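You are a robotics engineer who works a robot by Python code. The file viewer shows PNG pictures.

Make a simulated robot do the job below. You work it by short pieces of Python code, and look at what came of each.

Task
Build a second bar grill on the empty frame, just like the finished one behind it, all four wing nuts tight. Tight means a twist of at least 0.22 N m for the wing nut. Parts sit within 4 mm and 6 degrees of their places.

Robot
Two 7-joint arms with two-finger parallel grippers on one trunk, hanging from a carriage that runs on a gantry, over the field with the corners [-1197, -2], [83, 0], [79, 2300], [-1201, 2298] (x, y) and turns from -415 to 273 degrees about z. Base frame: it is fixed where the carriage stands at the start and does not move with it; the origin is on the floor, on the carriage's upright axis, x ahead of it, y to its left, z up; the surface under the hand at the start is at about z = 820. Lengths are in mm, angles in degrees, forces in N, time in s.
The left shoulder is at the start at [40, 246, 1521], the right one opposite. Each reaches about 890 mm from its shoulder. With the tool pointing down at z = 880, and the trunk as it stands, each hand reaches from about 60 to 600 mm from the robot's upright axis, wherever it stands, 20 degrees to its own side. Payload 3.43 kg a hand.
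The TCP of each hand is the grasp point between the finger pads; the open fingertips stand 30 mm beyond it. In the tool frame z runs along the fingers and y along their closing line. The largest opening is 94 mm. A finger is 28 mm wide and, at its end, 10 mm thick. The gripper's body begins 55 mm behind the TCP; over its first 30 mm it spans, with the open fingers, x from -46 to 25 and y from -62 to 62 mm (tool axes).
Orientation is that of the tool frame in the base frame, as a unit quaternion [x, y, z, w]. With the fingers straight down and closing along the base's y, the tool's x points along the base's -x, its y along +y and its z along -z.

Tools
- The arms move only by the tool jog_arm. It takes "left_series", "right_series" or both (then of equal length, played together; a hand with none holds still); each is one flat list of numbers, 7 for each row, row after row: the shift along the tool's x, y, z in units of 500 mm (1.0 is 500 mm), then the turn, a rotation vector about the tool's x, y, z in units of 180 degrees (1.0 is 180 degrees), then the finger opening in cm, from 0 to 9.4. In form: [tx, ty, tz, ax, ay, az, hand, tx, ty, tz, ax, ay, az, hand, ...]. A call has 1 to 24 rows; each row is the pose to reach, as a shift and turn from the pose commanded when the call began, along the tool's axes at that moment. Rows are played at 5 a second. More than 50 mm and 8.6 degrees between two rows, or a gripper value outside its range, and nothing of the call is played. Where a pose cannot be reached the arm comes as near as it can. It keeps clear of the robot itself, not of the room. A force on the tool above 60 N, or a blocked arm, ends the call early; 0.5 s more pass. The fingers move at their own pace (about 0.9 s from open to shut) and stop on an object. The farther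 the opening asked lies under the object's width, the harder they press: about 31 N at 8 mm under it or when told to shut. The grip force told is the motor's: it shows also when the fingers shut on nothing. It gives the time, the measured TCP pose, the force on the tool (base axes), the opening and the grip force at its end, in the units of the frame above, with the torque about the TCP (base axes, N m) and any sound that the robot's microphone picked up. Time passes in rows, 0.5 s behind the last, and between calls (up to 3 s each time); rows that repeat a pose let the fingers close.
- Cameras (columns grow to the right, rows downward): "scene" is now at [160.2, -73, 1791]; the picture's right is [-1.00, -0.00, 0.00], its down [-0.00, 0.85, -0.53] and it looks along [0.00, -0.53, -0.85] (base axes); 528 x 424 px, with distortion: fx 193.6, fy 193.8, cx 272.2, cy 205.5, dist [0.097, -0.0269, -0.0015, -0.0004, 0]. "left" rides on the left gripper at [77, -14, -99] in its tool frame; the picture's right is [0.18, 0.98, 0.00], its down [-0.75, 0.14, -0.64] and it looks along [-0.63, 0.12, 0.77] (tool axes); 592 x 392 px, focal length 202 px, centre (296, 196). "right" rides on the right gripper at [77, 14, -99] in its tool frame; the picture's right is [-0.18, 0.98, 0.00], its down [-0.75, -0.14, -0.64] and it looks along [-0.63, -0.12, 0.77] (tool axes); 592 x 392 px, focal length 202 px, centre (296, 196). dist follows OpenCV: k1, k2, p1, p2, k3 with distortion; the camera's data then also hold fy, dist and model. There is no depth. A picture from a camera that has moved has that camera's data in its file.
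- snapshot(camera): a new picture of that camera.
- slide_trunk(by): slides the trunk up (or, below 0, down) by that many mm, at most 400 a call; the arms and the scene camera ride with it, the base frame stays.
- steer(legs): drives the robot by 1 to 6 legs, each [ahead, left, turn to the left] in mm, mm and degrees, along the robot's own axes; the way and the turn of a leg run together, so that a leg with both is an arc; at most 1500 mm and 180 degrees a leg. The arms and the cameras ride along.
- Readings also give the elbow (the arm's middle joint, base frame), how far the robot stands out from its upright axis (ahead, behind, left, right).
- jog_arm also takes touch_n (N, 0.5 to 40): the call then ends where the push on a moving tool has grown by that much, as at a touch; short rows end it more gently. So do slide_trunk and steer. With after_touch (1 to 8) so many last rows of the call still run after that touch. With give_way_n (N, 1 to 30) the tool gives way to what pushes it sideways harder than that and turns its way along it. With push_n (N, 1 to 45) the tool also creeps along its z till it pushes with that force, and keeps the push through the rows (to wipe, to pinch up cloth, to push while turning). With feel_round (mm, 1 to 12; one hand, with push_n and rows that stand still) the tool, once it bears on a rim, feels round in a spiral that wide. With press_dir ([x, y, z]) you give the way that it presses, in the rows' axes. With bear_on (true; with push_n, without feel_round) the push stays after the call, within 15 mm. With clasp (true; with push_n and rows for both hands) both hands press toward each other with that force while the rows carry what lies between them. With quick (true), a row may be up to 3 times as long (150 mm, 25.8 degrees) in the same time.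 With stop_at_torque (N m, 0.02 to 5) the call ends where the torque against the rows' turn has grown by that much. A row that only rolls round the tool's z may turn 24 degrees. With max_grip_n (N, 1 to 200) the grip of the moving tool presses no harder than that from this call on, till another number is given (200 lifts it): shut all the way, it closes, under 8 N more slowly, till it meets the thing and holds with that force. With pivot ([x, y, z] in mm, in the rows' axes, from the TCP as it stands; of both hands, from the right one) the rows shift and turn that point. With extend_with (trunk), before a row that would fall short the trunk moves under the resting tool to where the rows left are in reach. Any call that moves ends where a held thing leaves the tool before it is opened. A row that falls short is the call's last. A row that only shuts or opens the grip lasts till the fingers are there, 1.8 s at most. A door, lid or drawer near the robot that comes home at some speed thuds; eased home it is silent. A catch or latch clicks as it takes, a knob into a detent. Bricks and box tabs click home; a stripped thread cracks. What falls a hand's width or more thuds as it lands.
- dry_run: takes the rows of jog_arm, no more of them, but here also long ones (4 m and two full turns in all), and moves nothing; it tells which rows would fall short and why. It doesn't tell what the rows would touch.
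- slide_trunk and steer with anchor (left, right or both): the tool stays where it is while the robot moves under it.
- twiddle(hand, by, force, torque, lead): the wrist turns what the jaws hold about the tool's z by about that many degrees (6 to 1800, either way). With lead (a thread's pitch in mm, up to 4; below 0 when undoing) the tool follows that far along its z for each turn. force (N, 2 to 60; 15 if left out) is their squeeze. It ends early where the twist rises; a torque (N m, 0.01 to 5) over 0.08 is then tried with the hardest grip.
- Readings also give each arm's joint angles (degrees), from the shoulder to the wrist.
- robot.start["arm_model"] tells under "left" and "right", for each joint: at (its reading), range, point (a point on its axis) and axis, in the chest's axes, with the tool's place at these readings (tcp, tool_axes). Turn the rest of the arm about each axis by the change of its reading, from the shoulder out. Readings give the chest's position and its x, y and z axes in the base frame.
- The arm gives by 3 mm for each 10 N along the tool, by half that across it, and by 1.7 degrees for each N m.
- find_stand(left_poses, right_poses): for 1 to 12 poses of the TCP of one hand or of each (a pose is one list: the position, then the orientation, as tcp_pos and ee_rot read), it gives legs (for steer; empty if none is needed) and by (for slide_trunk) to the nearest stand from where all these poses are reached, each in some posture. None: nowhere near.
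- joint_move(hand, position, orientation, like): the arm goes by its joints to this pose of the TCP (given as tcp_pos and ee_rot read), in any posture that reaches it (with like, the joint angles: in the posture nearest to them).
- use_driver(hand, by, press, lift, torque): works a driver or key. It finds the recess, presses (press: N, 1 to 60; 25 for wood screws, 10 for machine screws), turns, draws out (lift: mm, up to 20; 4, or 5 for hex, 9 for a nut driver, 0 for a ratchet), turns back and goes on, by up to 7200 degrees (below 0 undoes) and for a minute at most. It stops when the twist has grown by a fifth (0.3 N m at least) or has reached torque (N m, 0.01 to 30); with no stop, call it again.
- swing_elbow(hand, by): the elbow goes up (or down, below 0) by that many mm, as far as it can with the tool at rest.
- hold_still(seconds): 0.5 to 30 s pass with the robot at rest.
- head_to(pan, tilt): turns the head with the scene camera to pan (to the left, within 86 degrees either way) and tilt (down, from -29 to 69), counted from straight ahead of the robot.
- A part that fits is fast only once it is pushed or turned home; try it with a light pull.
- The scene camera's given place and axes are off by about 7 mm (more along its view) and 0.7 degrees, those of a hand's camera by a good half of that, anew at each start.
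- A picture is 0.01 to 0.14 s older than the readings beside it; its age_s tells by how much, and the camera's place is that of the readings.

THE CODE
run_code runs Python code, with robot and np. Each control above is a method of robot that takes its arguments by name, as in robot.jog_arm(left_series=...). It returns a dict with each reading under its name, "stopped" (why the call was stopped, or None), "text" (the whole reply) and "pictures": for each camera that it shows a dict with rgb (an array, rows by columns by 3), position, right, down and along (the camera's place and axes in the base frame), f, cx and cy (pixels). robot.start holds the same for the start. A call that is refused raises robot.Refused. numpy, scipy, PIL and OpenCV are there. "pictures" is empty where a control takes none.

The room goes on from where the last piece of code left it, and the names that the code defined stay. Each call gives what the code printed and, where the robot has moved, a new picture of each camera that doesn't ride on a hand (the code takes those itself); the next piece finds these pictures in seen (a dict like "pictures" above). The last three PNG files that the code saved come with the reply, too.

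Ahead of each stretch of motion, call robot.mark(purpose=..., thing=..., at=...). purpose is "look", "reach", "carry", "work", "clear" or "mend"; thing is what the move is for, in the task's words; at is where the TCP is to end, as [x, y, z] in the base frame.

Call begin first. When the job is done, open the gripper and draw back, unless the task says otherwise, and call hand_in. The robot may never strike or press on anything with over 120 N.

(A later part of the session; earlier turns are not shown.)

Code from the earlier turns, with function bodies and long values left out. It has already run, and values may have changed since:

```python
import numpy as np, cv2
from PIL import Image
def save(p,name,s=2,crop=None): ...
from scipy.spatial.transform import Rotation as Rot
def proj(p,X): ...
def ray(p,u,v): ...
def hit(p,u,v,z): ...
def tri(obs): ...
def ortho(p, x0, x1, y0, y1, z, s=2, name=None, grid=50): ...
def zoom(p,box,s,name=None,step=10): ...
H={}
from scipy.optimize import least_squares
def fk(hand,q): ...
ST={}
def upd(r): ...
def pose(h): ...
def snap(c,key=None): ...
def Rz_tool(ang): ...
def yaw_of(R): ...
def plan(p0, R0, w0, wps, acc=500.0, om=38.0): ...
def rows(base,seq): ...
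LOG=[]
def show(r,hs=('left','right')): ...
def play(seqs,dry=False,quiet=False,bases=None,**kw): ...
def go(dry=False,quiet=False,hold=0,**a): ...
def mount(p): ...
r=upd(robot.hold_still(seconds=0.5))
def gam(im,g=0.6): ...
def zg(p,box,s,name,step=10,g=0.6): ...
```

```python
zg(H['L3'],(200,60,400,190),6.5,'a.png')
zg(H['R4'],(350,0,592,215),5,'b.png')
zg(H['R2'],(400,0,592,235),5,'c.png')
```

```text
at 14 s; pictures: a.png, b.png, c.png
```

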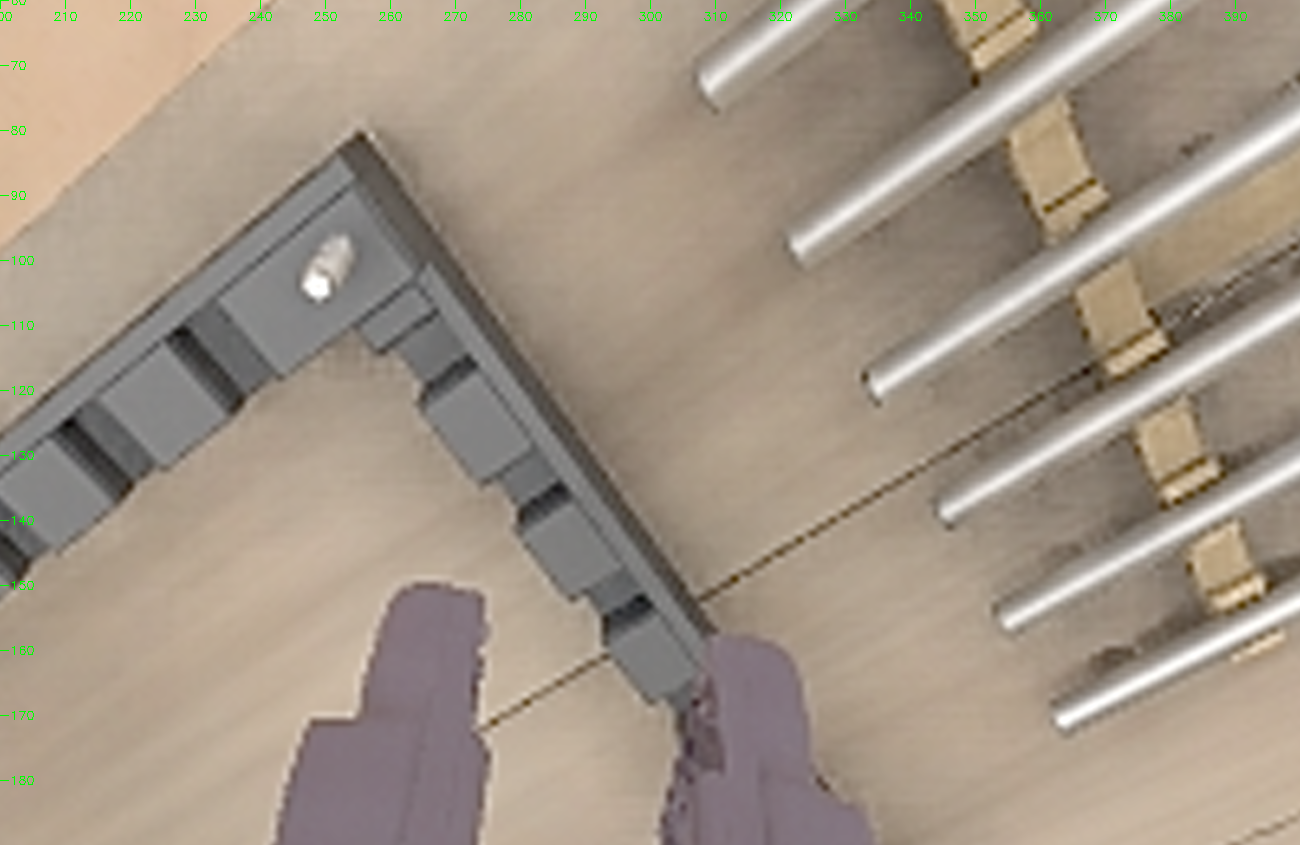

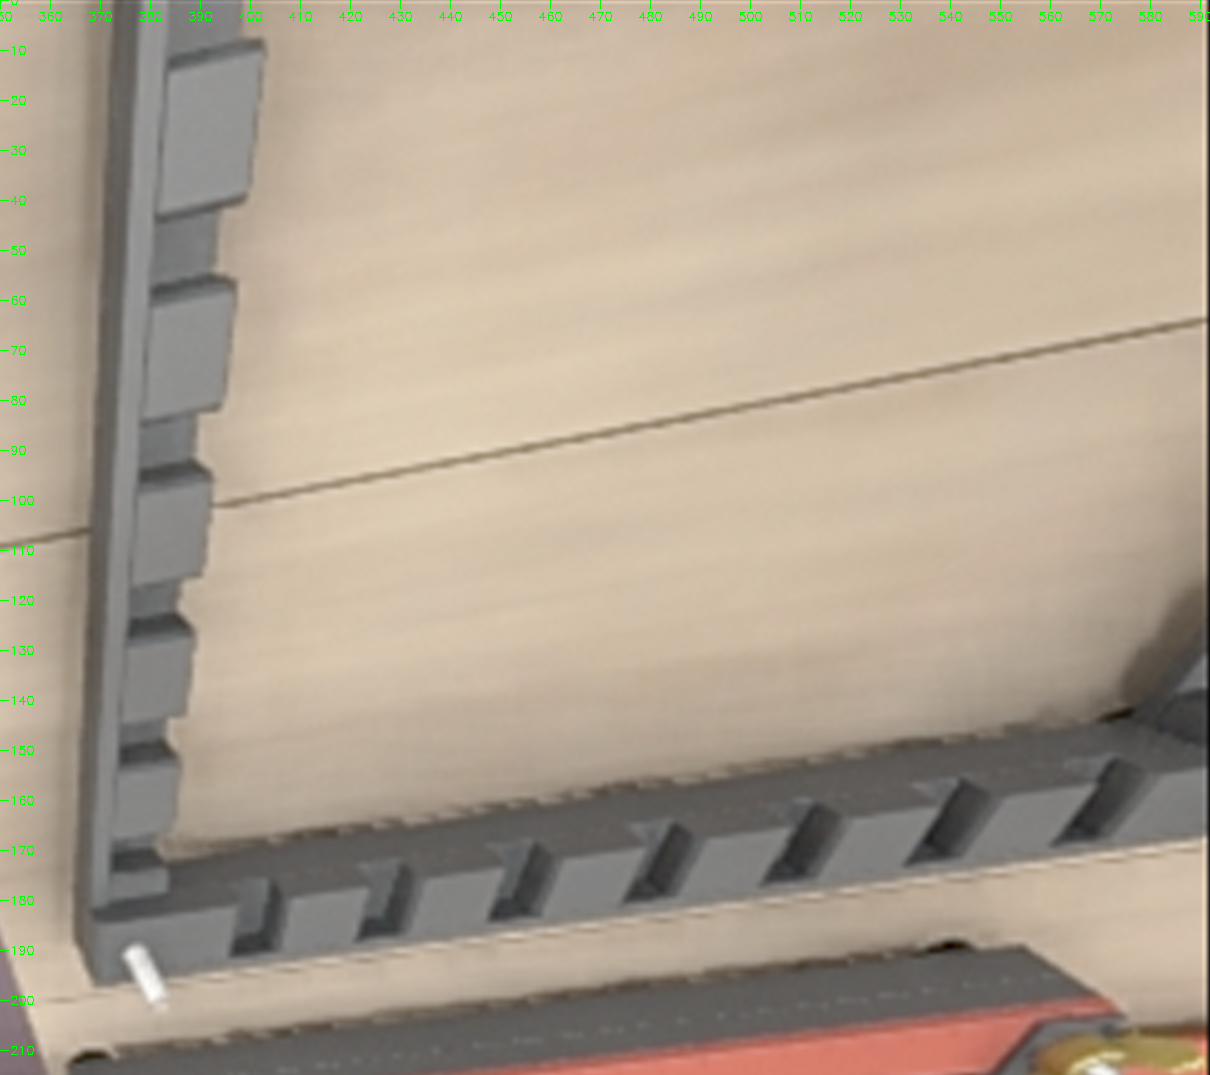

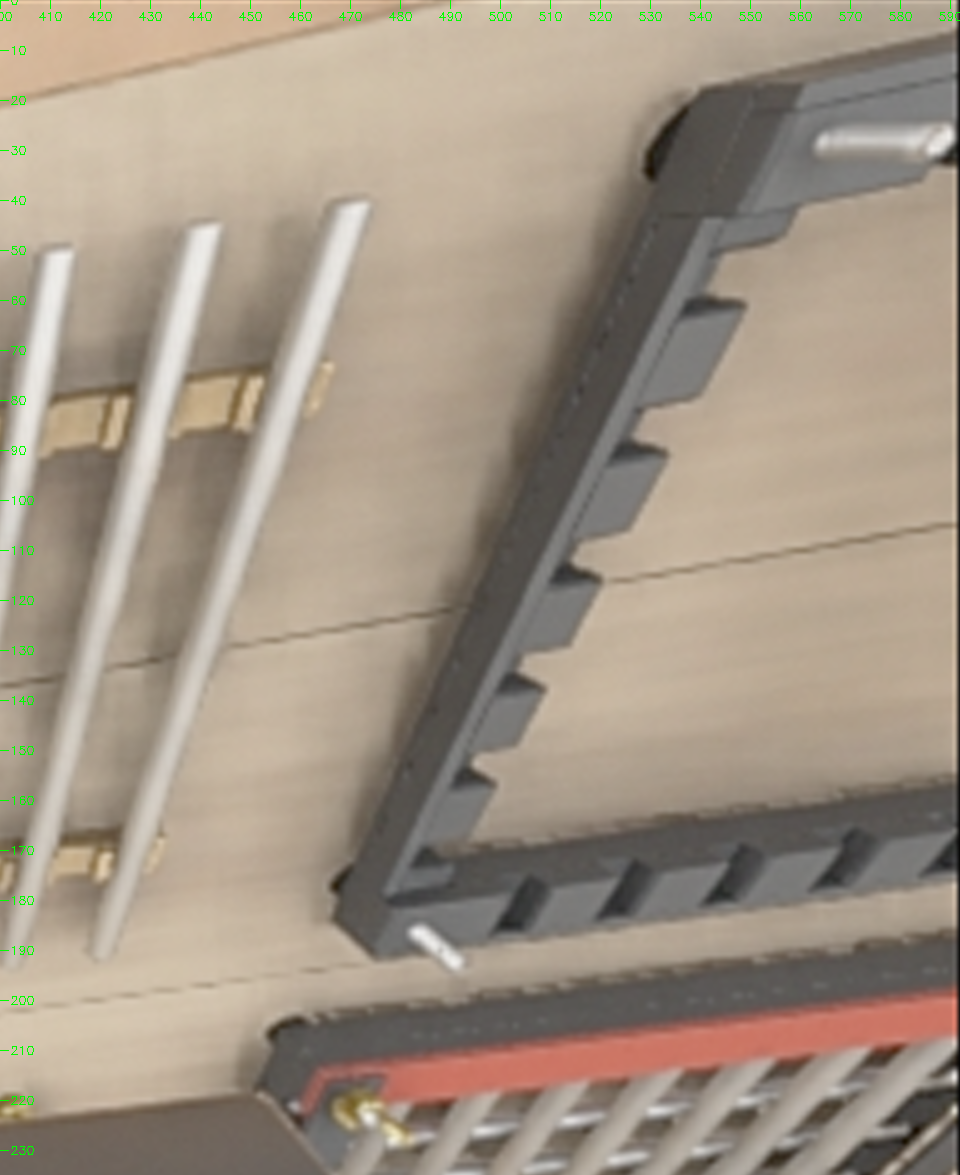

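```python
zg(H['L4'],(265,150,565,330),4.5,'a.png')
zg(H['L2'],(370,85,592,270),6,'b.png')
zg(H['R3'],(330,100,592,290),5,'c.png')
```

```text
at 14 s; pictures: a.png, b.png, c.png
```

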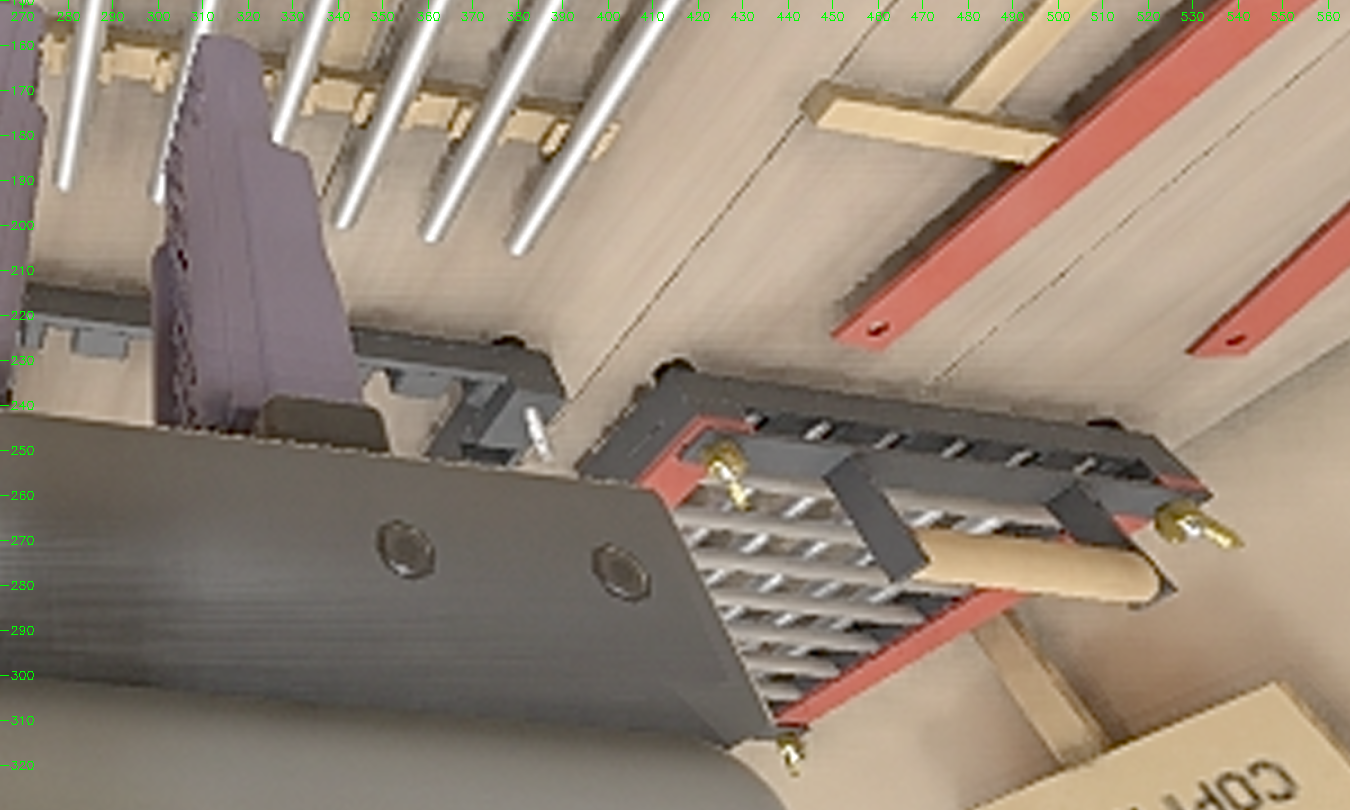

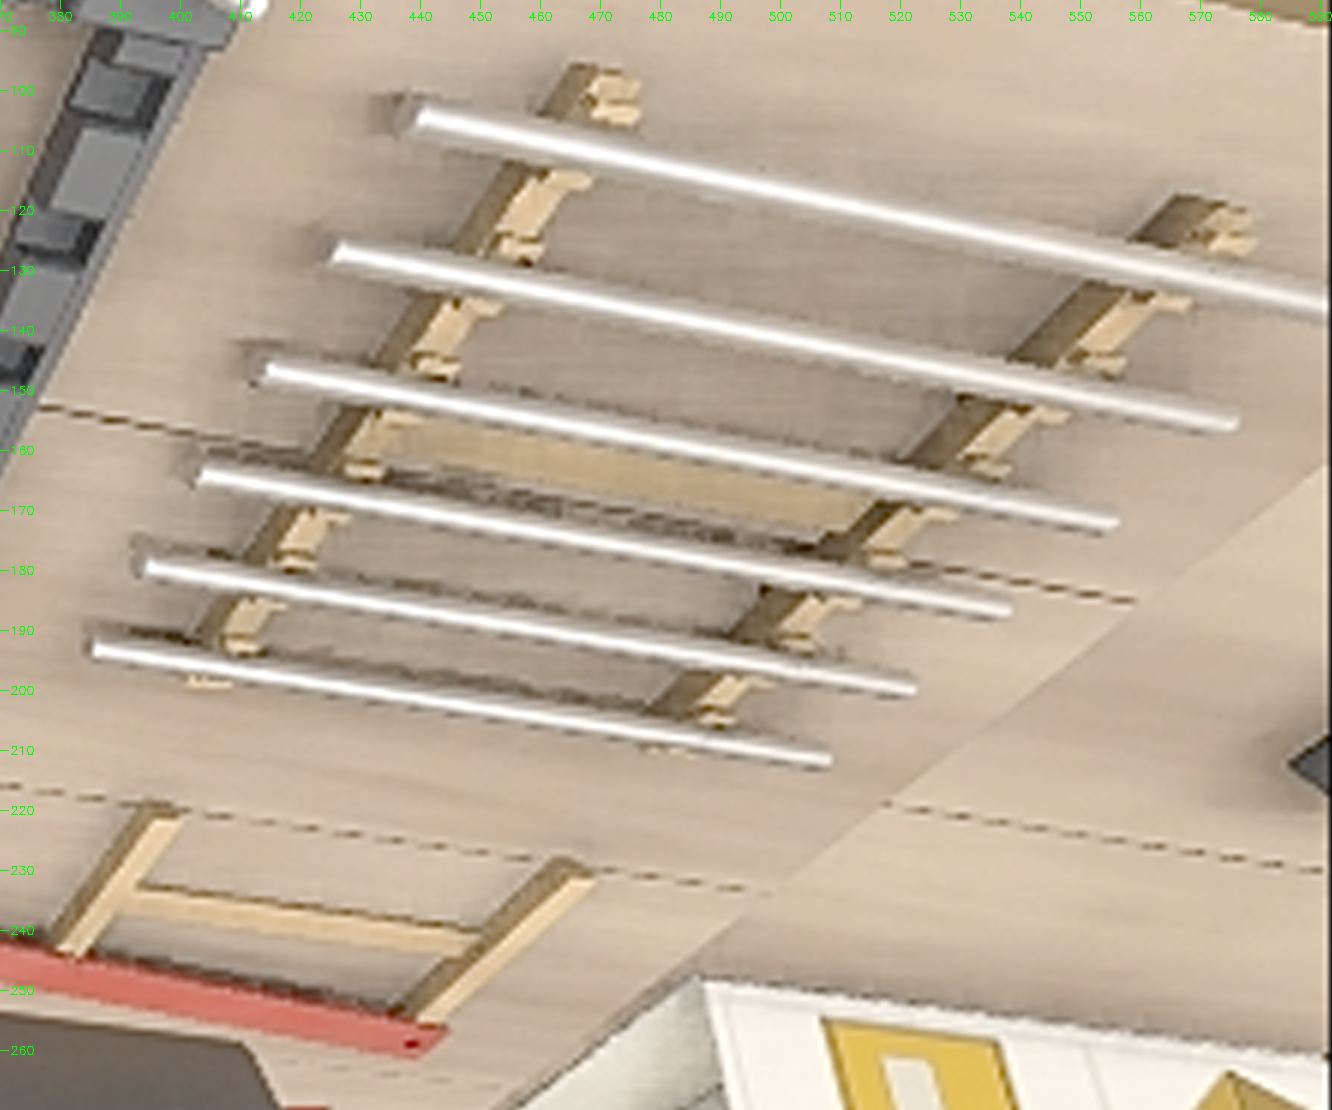

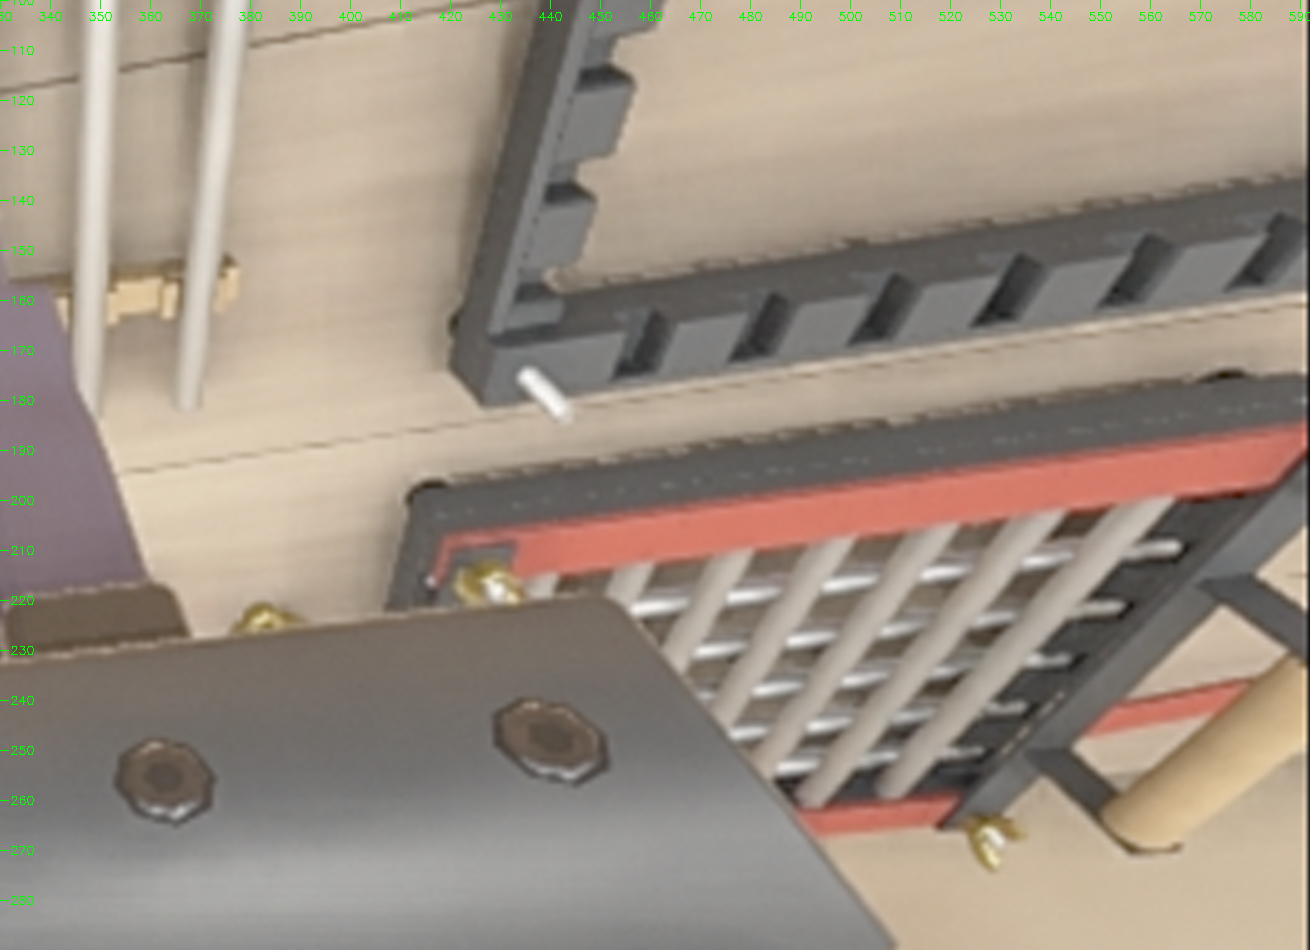

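```python
FN=['cx','cy','yaw','HX','HY','YI','YW','XI','XW','zU','zL','pU','nU','pL','nL','SX','SY','zS']
F0=dict(cx=165,cy=-570,yaw=0,HX=142,HY=125,YI=98,YW=119,XI=120,XW=137,zU=855,zL=845,pU=33,nU=13,pL=34,nL=13,SX=131,SY=110,zS=878)
def fw(F,a,b,z):
    c,s=np.cos(np.radians(F['yaw'])),np.sin(np.radians(F['yaw']))
    a=np.asarray(a,float);b=np.asarray(b,float)
    return np.stack(np.broadcast_arrays(F['cx']+c*a-s*b,F['cy']+s*a+c*b,z),-1)
def fpt(F,n):
    t=n[0]
    if t=='O': return fw(F,n[1]*F['HX'],n[2]*F['HY'],F['zU'])
    if t=='I': return fw(F,n[1]*F['HX'],n[2]*F['YI'],F['zU'])
    if t=='S': return fw(F,n[1]*F['SX'],n[2]*F['SY'],F['zS'])
    if t=='UW': return fw(F,(n[2]-3)*F['pU']+n[3]*F['nU']/2,n[1]*F['YW'],F['zU'])
    if t=='UI': return fw(F,(n[2]-3)*F['pU']+n[3]*F['nU']/2,n[1]*F['YI'],F['zU'])
    if t=='LI': return fw(F,n[1]*F['XI'],(2.5-n[2])*F['pL']+n[3]*F['nL']/2,F['zL'])
OBS={'L2':{('O',-1,1):(176.9,17.8),('O',1,1):(417.4,73.9),('I',-1,1):(181.1,44),('I',1,1):(407.2,93.3),('S',-1,1):(180.2,33.9),('S',1,1):(412.6,85.9),('S',-1,-1):(203.8,192),('S',1,-1):(347.8,212.8),('I',-1,-1):(201.5,180.5),('O',-1,-1):(201.6,190.5),('I',1,-1):(353.5,202),
('UW',1,0,-1):(211.7,31.4),('UW',1,0,1):(224.4,34.7),('UW',1,6,1):(388.1,71.7),('UW',1,6,-1):(378.3,69.7),('LI',-1,0,1):(201.7,54.8),('LI',-1,0,-1):(203.3,67.8),('LI',1,0,1):(389.2,95.2),('LI',1,0,-1):(384.1,106.3),
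'lr0':(439.2,104.7),'lr1':(425.5,127),'lr2':(413.8,146.7),'lr3':(403.2,163.8),'lr4':(394,179.2),'lr5':(385.2,193),'ll5':(508,211.7),'sn0':(114,10),'sf0':(155.5,174.5)},
'L3':{('O',1,1):(251.8,83.4),('S',1,1):(248.9,104),('I',1,1):(264,101.8),('LI',1,0,1):(258.5,114.2),('LI',1,0,-1):(265.4,122.8),('LI',1,1,1):(274.2,134.6),('LI',1,1,-1):(280.2,141.8),('LI',1,2,1):(288,152),('LI',1,2,-1):(293.4,158.5),('S',-1,1):(128,200.3),
'lr0':(308.9,73.5),'lr1':(322.5,98.3),'lr2':(334.3,119.5),'lr3':(345.2,138.8),'lr4':(354.6,155.4),'lr5':(363.2,170.8),'hA':(385,228.7),'hB':(540.5,204.5),'hA2':(547,178.7)},
'L4':{('S',1,-1):(386.1,250.7),'lr0':(279.2,191.3),'lr3':(341,199.6),'lr4':(360.6,202.4),'lr5':(379.9,205.3),'hA':(460.1,222.9)},
'L1':{('S',-1,1):(293.5,87.3),('S',1,1):(437.8,118),('S',-1,-1):(277.2,189.5),'lr0':(453.7,127),'lr5':(409.5,189.8),'ll5':(502.7,204.2),'sn0':(244.4,69),'sn6':(117.6,34.8),'sf0':(237.6,175.6),'sf6':(149.4,159)},
'R0':{('S',1,1):(281,96),('S',1,-1):(137.5,124),('O',1,1):(290.3,98),'lr0':(281,135),'lr1':(262.5,138.5),'lr2':(244.2,142),'lr3':(226.5,145),'lr5':(192,151.2),'hA':(108,157.8)},
'R1':{('S',-1,1):(555,142.7),'sn0':(480.5,140.7)},
'R2':{('S',-1,1):(587.6,27.8),('S',-1,-1):(491.4,193),('O',-1,1):(560.6,16.8),('LI',-1,0,-1):(549.4,61),('LI',-1,1,-1):(533.6,90.6),('LI',-1,2,-1):(520.4,116),('LI',-1,3,-1):(509,137.6),('LI',-1,4,-1):(499.4,156.6),('I',-1,-1):(477.6,181.6),'sn0':(470,40.6),'sf0':(420,191),'sn6':(302,68.3)},
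'R3':{('S',-1,-1):(442.6,182.4),('I',-1,-1):(428,169.6),('O',-1,-1):(426.6,181.4),('LI',-1,3,-1):(457,116),('LI',-1,4,-1):(449.2,139.4),('LI',-1,5,-1):(442.6,159.6),'sn6':(190,25),'sf0':(367.6,181)},
'R4':{('LI',-1,0,-1):(402.8,9.6),('LI',-1,1,1):(399.4,39.4),('LI',-1,1,-1):(397.2,56.6),('LI',-1,2,1):(394.2,81.6),('LI',-1,2,-1):(392.4,94.4),('LI',-1,3,1):(390.2,115),('LI',-1,3,-1):(388.6,125.6),('LI',-1,4,1):(387.2,142.6),('LI',-1,4,-1):(385.8,151.4),('LI',-1,5,1):(384.8,166.4),('LI',-1,5,-1):(383.4,173.6),('I',-1,-1):(368.4,184.4),('O',-1,-1):(369,197),('S',-1,-1):(381,199.4),('UI',-1,6,1):(579.2,154.6),'sn6':(54,21.5),'sf0':(307,195.5),'sf6':(182.5,208)}}
OBS['L2']['hA2']=(438.5,259); OBS['L3'].pop('hB')
H['L1'].update(tcp=np.array([40.7,-460.7,1152.9]),quat=np.array([0.708,0.707,0,0]),w=93.9)
H['R1'].update(tcp=np.array([-362.6,-306,1086.4]),quat=np.array([0.707,0.707,-0.001,-0.001]),w=93.9)
H['R0'].update(tcp=np.array([307.4,-437.5,1084.3]),quat=np.array([0,1.,0,0]),w=93.9)
def camR(p):
    M=np.array([p['right'],p['down'],p['along']]).T; U,_,Vt=np.linalg.svd(M); return U@Vt
def corr(p,m,e=np.zeros(6)):
    # m: mount error in camera axes (mm, deg); e: this picture's own error in base axes
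    R=camR(p); q=dict(p); q['position']=p['position']+R@m[:3]+e[:3]
    R2=Rot.from_rotvec(np.radians(e[3:])).as_matrix()@R@Rot.from_rotvec(np.radians(m[3:6])).as_matrix()
    q['right'],q['down'],q['along']=R2.T
    if len(m)>6: q['cx']=p['cx']+m[6];q['cy']=p['cy']+m[6]
    return q
keys=list(OBS); free=sorted({n for k in keys for n in OBS[k] if isinstance(n,str)})
X0={n:tri([(H[k],*OBS[k][n]) for k in keys if n in OBS[k]])[0] for n in free}
def unpack(x):
    F=dict(zip(FN,x[:len(FN)])); i=len(FN); M={'left':np.r_[x[i:i+6],-0.5],'right':np.r_[x[i+6:i+12],-0.5]}; i+=12
    E={k:x[i+6*j:i+6*j+6] for j,k in enumerate(keys)}; i+=6*len(keys)
    X={n:x[i+3*j:i+3*j+3] for j,n in enumerate(free)}; return F,M,E,X
def res(x,sp=0.8,sa=0.12):
    F,M,E,X=unpack(x); out=[]
    for k in keys:
        q=corr(H[k],M[H[k]['cam']],E[k])
        pts=np.array([X[n] if isinstance(n,str) else fpt(F,n) for n in OBS[k]])
        out+=list(((proj(q,pts)-np.array(list(OBS[k].values())))/0.4).ravel())
    for k in keys: out+=list(E[k][:3]/sp)+list(E[k][3:]/sa)
    for m in M.values(): out+=list(m[:3]/3)+list(m[3:6]/0.4)
    out.append((F['XW']-F['HX']+F['HY']-F['YW']))
    return np.array(out)
x0=np.r_[[F0[n] for n in FN],np.zeros(12+6*len(keys)),np.concatenate([X0[n] for n in free])]
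sol=least_squares(res,x0,loss='soft_l1'); F,M,E,X=unpack(sol.x)
print({k:round(float(v),2) for k,v in F.items()}); print(M)
for k in keys:
    q=corr(H[k],M[H[k]['cam']],E[k]); pts=np.array([X[n] if isinstance(n,str) else fpt(F,n) for n in OBS[k]]); d=proj(q,pts)-np.array(list(OBS[k].values()))
    print(k,E[k],'rms',np.sqrt((d**2).mean()).round(2),[(n,np.round(v,1)) for n,v in zip(OBS[k],d) if np.abs(v).max()>1])
for n in free: print(n,X[n])
```

```text
{'cx': 172.22, 'cy': -568.48, 'yaw': -0.2, 'HX': 145.53, 'HY': 123.51, 'YI': 100.27, 'YW': 118.44, 'XI': 125.37, 'XW': 140.46, 'zU': 856.97, 'zL': 849.43, 'pU': 33.8, 'nU': 13.59, 'pL': 33.88, 'nL': 13.26, 'SX': 134.66, 'SY': 111.88, 'zS': 878.42}
{'left': array([ 6.38, -2.29, -8.21, -0.44, -0.3 , -0.17, -0.5 ]), 'right': array([-0.83,  2.03,  6.22, -0.58,  0.18,  0.12, -0.5 ])}
L2 [ 0.71  0.56 -0.26  0.03 -0.02  0.03] rms 0.39 [(('I', -1, -1), array([-0.8, -1.1])), (('O', -1, -1), array([ 0.5, -1.2]))]
L3 [-0.1  -0.29  0.24 -0.05  0.03 -0.11] rms 0.36 [(('I', 1, 1), array([ 1.1, -0.5]))]
L4 [-0.05  0.14  0.2  -0.05  0.03 -0.03] rms 0.14 []
L1 [-0.41  0.11 -0.11  0.02  0.19  0.11] rms 0.2 []
R0 [-0.08 -0.16  0.29 -0.04  0.   -0.01] rms 0.24 []
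R1 [-0.09  0.37 -0.22  0.08  0.03  0.02] rms 0.54 [('sn0', array([-0.2, -1.1]))]
R2 [ 0.13 -0.19 -0.52 -0.05  0.03 -0.01] rms 0.38 [(('S', -1, 1), array([-1. ,  0.4])), (('I', -1, -1), array([ 1.3, -0.1]))]
R3 [ 0.07 -0.12 -0.24 -0.   -0.01 -0.05] rms 0.44 [(('I', -1, -1), array([ 1.6, -0.2]))]
R4 [-0.04 -0.34  0.75 -0.06 -0.16  0.05] rms 0.38 []
hA [ 361.93 -812.43  840.06]
hA2 [ 633.96 -841.39  838.2 ]
ll5 [ 626.93 -631.43  862.64]
lr0 [ 378.2  -476.17  843.03]
lr1 [ 378.25 -509.86  842.94]
lr2 [ 378.34 -543.36  843.36]
lr3 [ 378.64 -577.78  842.41]
lr4 [ 378.94 -611.5   842.56]
lr5 [ 378.67 -646.13  842.28]
sf0 [ -63.   -685.15  841.8 ]
sf6 [-265.21 -672.63  844.5 ]
sn0 [ -50.9  -451.49  840.69]
sn6 [-254.87 -441.25  840.94]
at 14 s; pictures: none, as the robot has not moved
```

```python
def tile(ims,name,axis=1):
    if axis==1:
        h=max(i.shape[0] for i in ims); ims=[np.pad(i,((0,h-i.shape[0]),(0,4),(0,0))) for i in ims]
    else:
        w=max(i.shape[1] for i in ims); ims=[np.pad(i,((0,4),(0,w-i.shape[1]),(0,0))) for i in ims]
    im=np.concatenate(ims,axis)
    if name: Image.fromarray(im).save(name)
    return im
H['L0']=robot.start['pictures']['left']; H['L0'].update(cam='left',tcp=np.array([462.7,-35.3,1152.9]),quat=np.array([-0.001,1,-0.001,0]),w=93.9)
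tile([zg(H['L0'],(180,130,240,240),8,None),zg(H['L0'],(330,155,400,265),8,None)],'a.png')
tile([zg(H['R0'],(180,140,250,250),8,None),zg(H['R0'],(355,115,425,225),8,None)],'b.png')
tile([zg(H['L2'],(240,140,340,200),9,None),zg(H['R2'],(240,125,345,200),9,None)],'c.png',0)
```

```text
at 14 s; pictures: a.png, b.png, c.png
```

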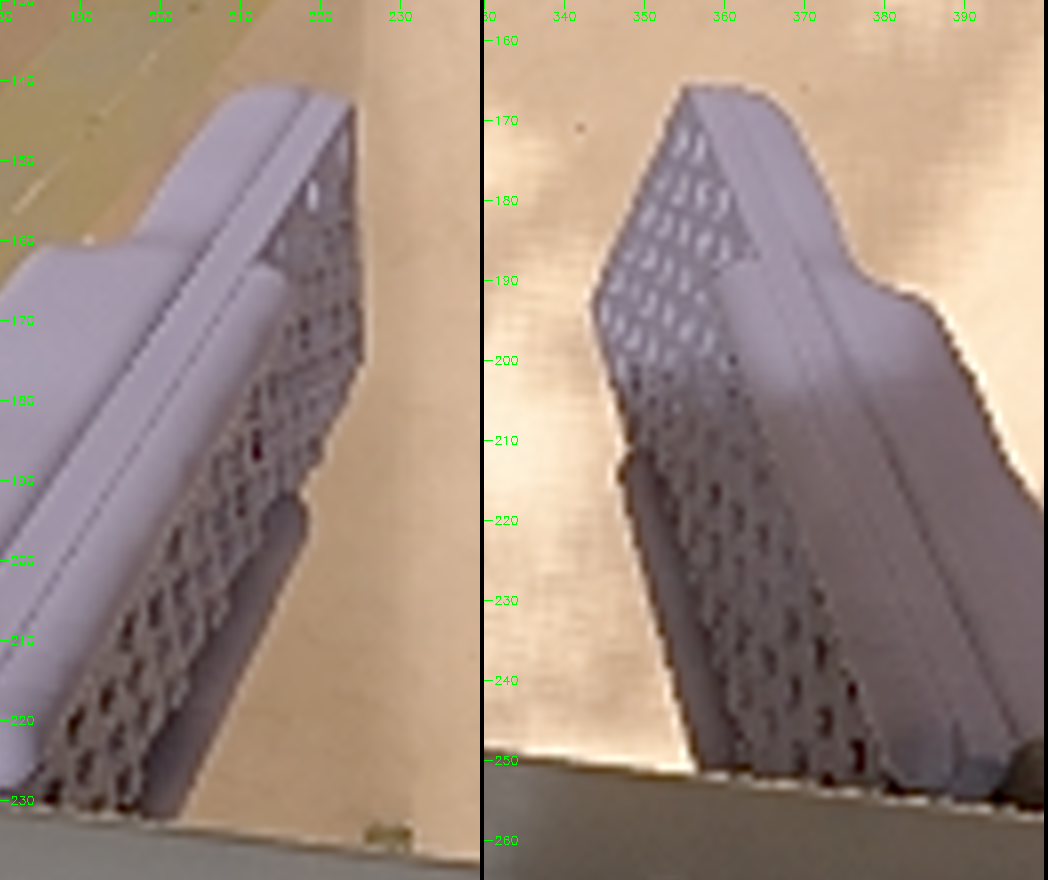

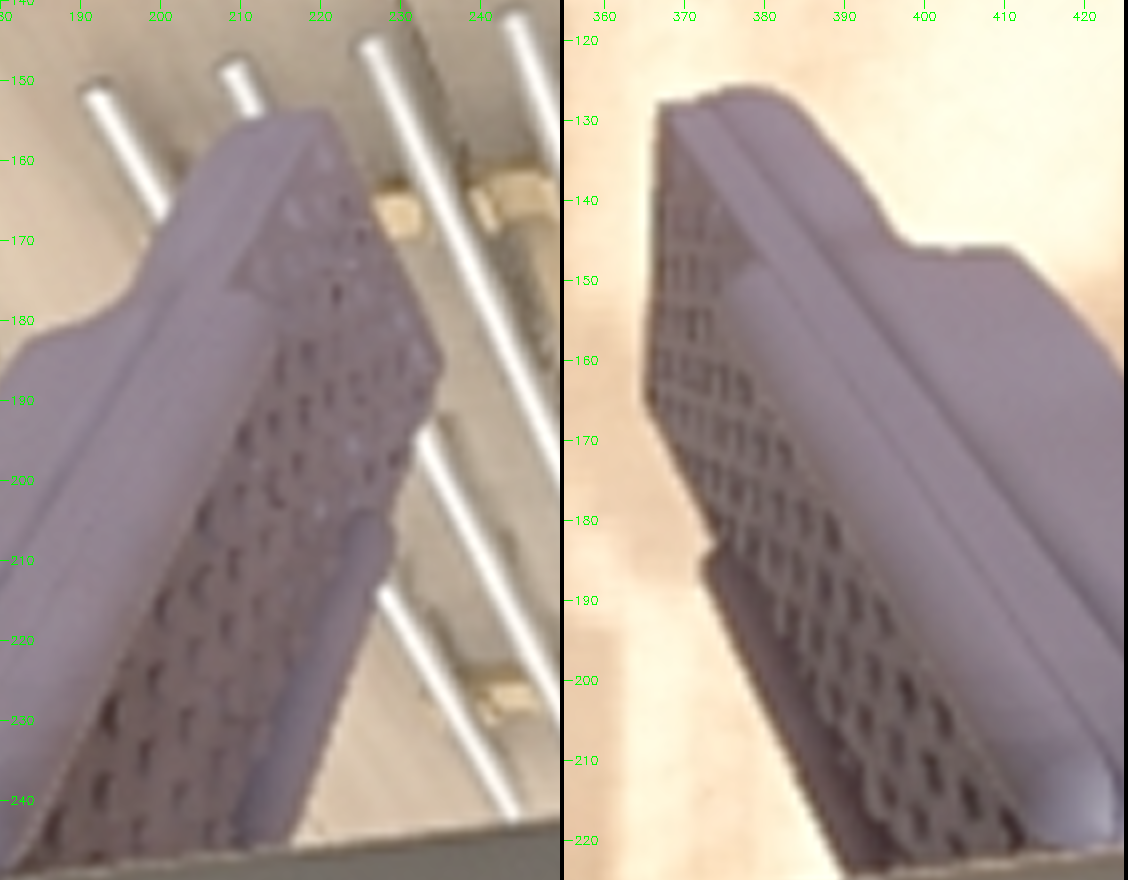

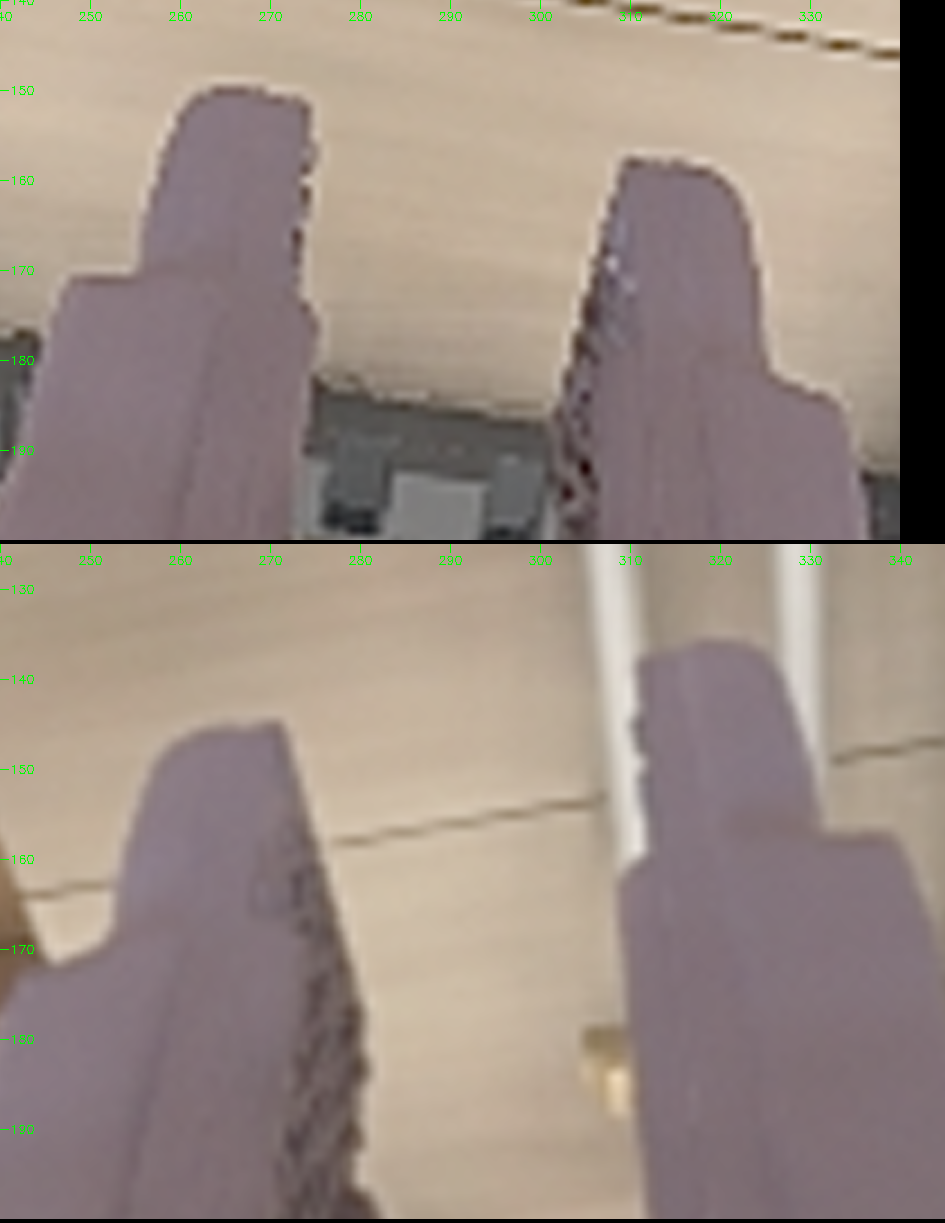

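```python
def nominal(h):
    s=-1 if h=='left' else 1; az=np.radians(10.6)*s; el=np.arctan2(0.642,0.7667)
    rad=np.array([np.cos(az),np.sin(az),0]); al=-np.sin(el)*rad+np.cos(el)*np.array([0,0,1.]); ri=np.array([-np.sin(az),np.cos(az),0]); dn=np.cross(al,ri)
    return dict(position=np.array([77.2,14.4*s,-99.2]),right=ri,down=dn,along=al,f=201.7,cx=296.,cy=196.)
NOM={h:nominal(h) for h in('left','right')}; print(NOM['left'])
def tcp_of(p):
    n=NOM[p['cam']]; R=camR(p)@camR(n).T; return p['position']-R@n['position'],Rot.from_matrix(R)
FO=[('left',93.9,1,-1,224.2,142.9),('left',93.9,-1,-1,225.4,175),('left',93.9,1,1,355.1,165.9),('left',93.9,-1,1,343.5,192.9),
('right',93.9,1,-1,220.8,153.6),('right',93.9,-1,-1,235.4,185.6),('right',93.9,1,1,366.8,127.9),('right',93.9,-1,1,365,165),
('left',23.4,1,-1,274.4,151.1),('left',23.4,1,1,309.2,157.6),('right',23.6,1,-1,271.1,144.6),('right',23.6,1,1,310.9,137.9)]
def fres(M,g):
    return np.concatenate([proj(corr(NOM[h],M[h]),[sx*g[0],sy*(w/2+g[1]),g[2]])-[u,v] for h,w,sx,sy,u,v in FO])
def res2(x):
    F,M,E,X=unpack(x[:-3]); g=x[-3:]
    return np.r_[res(x[:-3],0.5,0.08),fres(M,g)/0.4,(g[2]-30)/0.5,(X['ll5'][2]-X['lr5'][2])/0.2]
s2=least_squares(res2,np.r_[sol.x,12,0,30],loss='soft_l1'); F,M,E,X=unpack(s2.x[:-3]); print(s2.x[-3:],fres(M,s2.x[-3:]))
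print({k:round(float(v),2) for k,v in F.items()}); print(M)
for k in keys:
    q=corr(H[k],M[H[k]['cam']],E[k]); pts=np.array([X[n] if isinstance(n,str) else fpt(F,n) for n in OBS[k]]); d=proj(q,pts)-np.array(list(OBS[k].values()))
    t,R=tcp_of(H[k])
    print(k,E[k],'rms',np.sqrt((d**2).mean()).round(2),t,t-H[k]['tcp'],np.degrees((R*Rot.from_quat(H[k]['quat']).inv()).as_rotvec()))
for n in free: print(n,X[n])
```

```text
{'position': array([ 77.2, -14.4, -99.2]), 'right': array([0.18, 0.98, 0.  ]), 'down': array([-0.75,  0.14, -0.64]), 'along': array([-0.63,  0.12,  0.77]), 'f': 201.7, 'cx': 296.0, 'cy': 196.0}
[13.73  1.36 29.97] [-0.19  0.06  0.03 -0.09  0.11 -0.52 -0.5   0.01  0.01 -0.06  0.42 -0.44 -0.    0.14  0.1   0.26 -0.19  0.44  0.44 -0.01 -0.02  0.16 -0.12 -0.08]
{'cx': 172.76, 'cy': -568.32, 'yaw': -0.08, 'HX': 145.4, 'HY': 123.41, 'YI': 100.17, 'YW': 118.35, 'XI': 125.27, 'XW': 140.34, 'zU': 853.99, 'zL': 846.51, 'pU': 33.75, 'nU': 13.39, 'pL': 33.83, 'nL': 13.23, 'SX': 134.62, 'SY': 111.77, 'zS': 875.41}
{'left': array([ 5.61, -4.5 , -5.89, -0.44, -0.21, -0.27, -0.5 ]), 'right': array([ 0.12,  1.04,  9.33, -0.49,  0.23,  0.01, -0.5 ])}
L2 [ 1.54  0.42 -0.25  0.04 -0.04  0.02] rms 0.39 [ 167.73 -512.14 1049.78] [-2.27  0.66 -0.22] [ 0.04  0.12 -0.07]
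L3 [ 0.18 -0.27  0.19 -0.05 -0.01 -0.06] rms 0.38 [ 339.36 -496.98 1020.21] [-1.54  1.72 -0.09] [-0.01  0.12  0.06]
L4 [-0.11  0.15  0.17 -0.02  0.03 -0.03] rms 0.14 [ 495.81 -475.33  985.39] [-0.79 -1.13 -1.11] [ 0.05 -0.06  0.01]
L1 [-0.14 -0.05 -0.14  0.    0.1   0.09] rms 0.24 [  38.99 -461.05 1151.84] [-1.71 -0.35 -1.06] [ 0.06 -0.1  -0.13]
R0 [-0.32 -0.35  0.12 -0.07  0.04 -0.02] rms 0.24 [ 307.28 -436.12 1086.1 ] [-0.12  1.38  1.8 ] [-0.06  0.01 -0.01]
R1 [-0.09  0.15 -0.17  0.05  0.04  0.01] rms 0.55 [-362.83 -305.12 1086.53] [-0.23  0.88  0.13] [-0.02 -0.16 -0.09]
R2 [-0.03 -0.18 -0.28 -0.05  0.03  0.  ] rms 0.43 [-269.56 -468.93 1049.95] [0.04 0.37 2.15] [ 0.04 -0.09  0.02]
R3 [ 0.03  0.05 -0.1   0.01 -0.01 -0.03] rms 0.44 [-160.62 -530.87 1023.42] [-0.32  0.33  0.82] [-0.12 -0.09  0.04]
R4 [-0.04  0.08  0.7  -0.04 -0.15  0.05] rms 0.38 [ -56.13 -552.99  982.97] [-0.73  0.91  0.17] [-0.13  0.06  0.03]
hA [ 362.91 -811.81  836.92]
hA2 [ 635.49 -840.6   834.82]
ll5 [ 660.09 -644.45  839.3 ]
lr0 [ 378.37 -475.63  840.21]
lr1 [ 378.45 -509.24  840.09]
lr2 [ 378.64 -542.71  840.45]
lr3 [ 379.07 -577.17  839.4 ]
lr4 [ 379.46 -610.9   839.52]
lr5 [ 379.31 -645.49  839.3 ]
sf0 [ -62.02 -685.4   838.7 ]
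sf6 [-265.08 -674.21  840.15]
sn0 [ -50.38 -451.9   837.81]
sn6 [-254.34 -442.13  837.99]
at 14 s; pictures: none, as the robot has not moved
```

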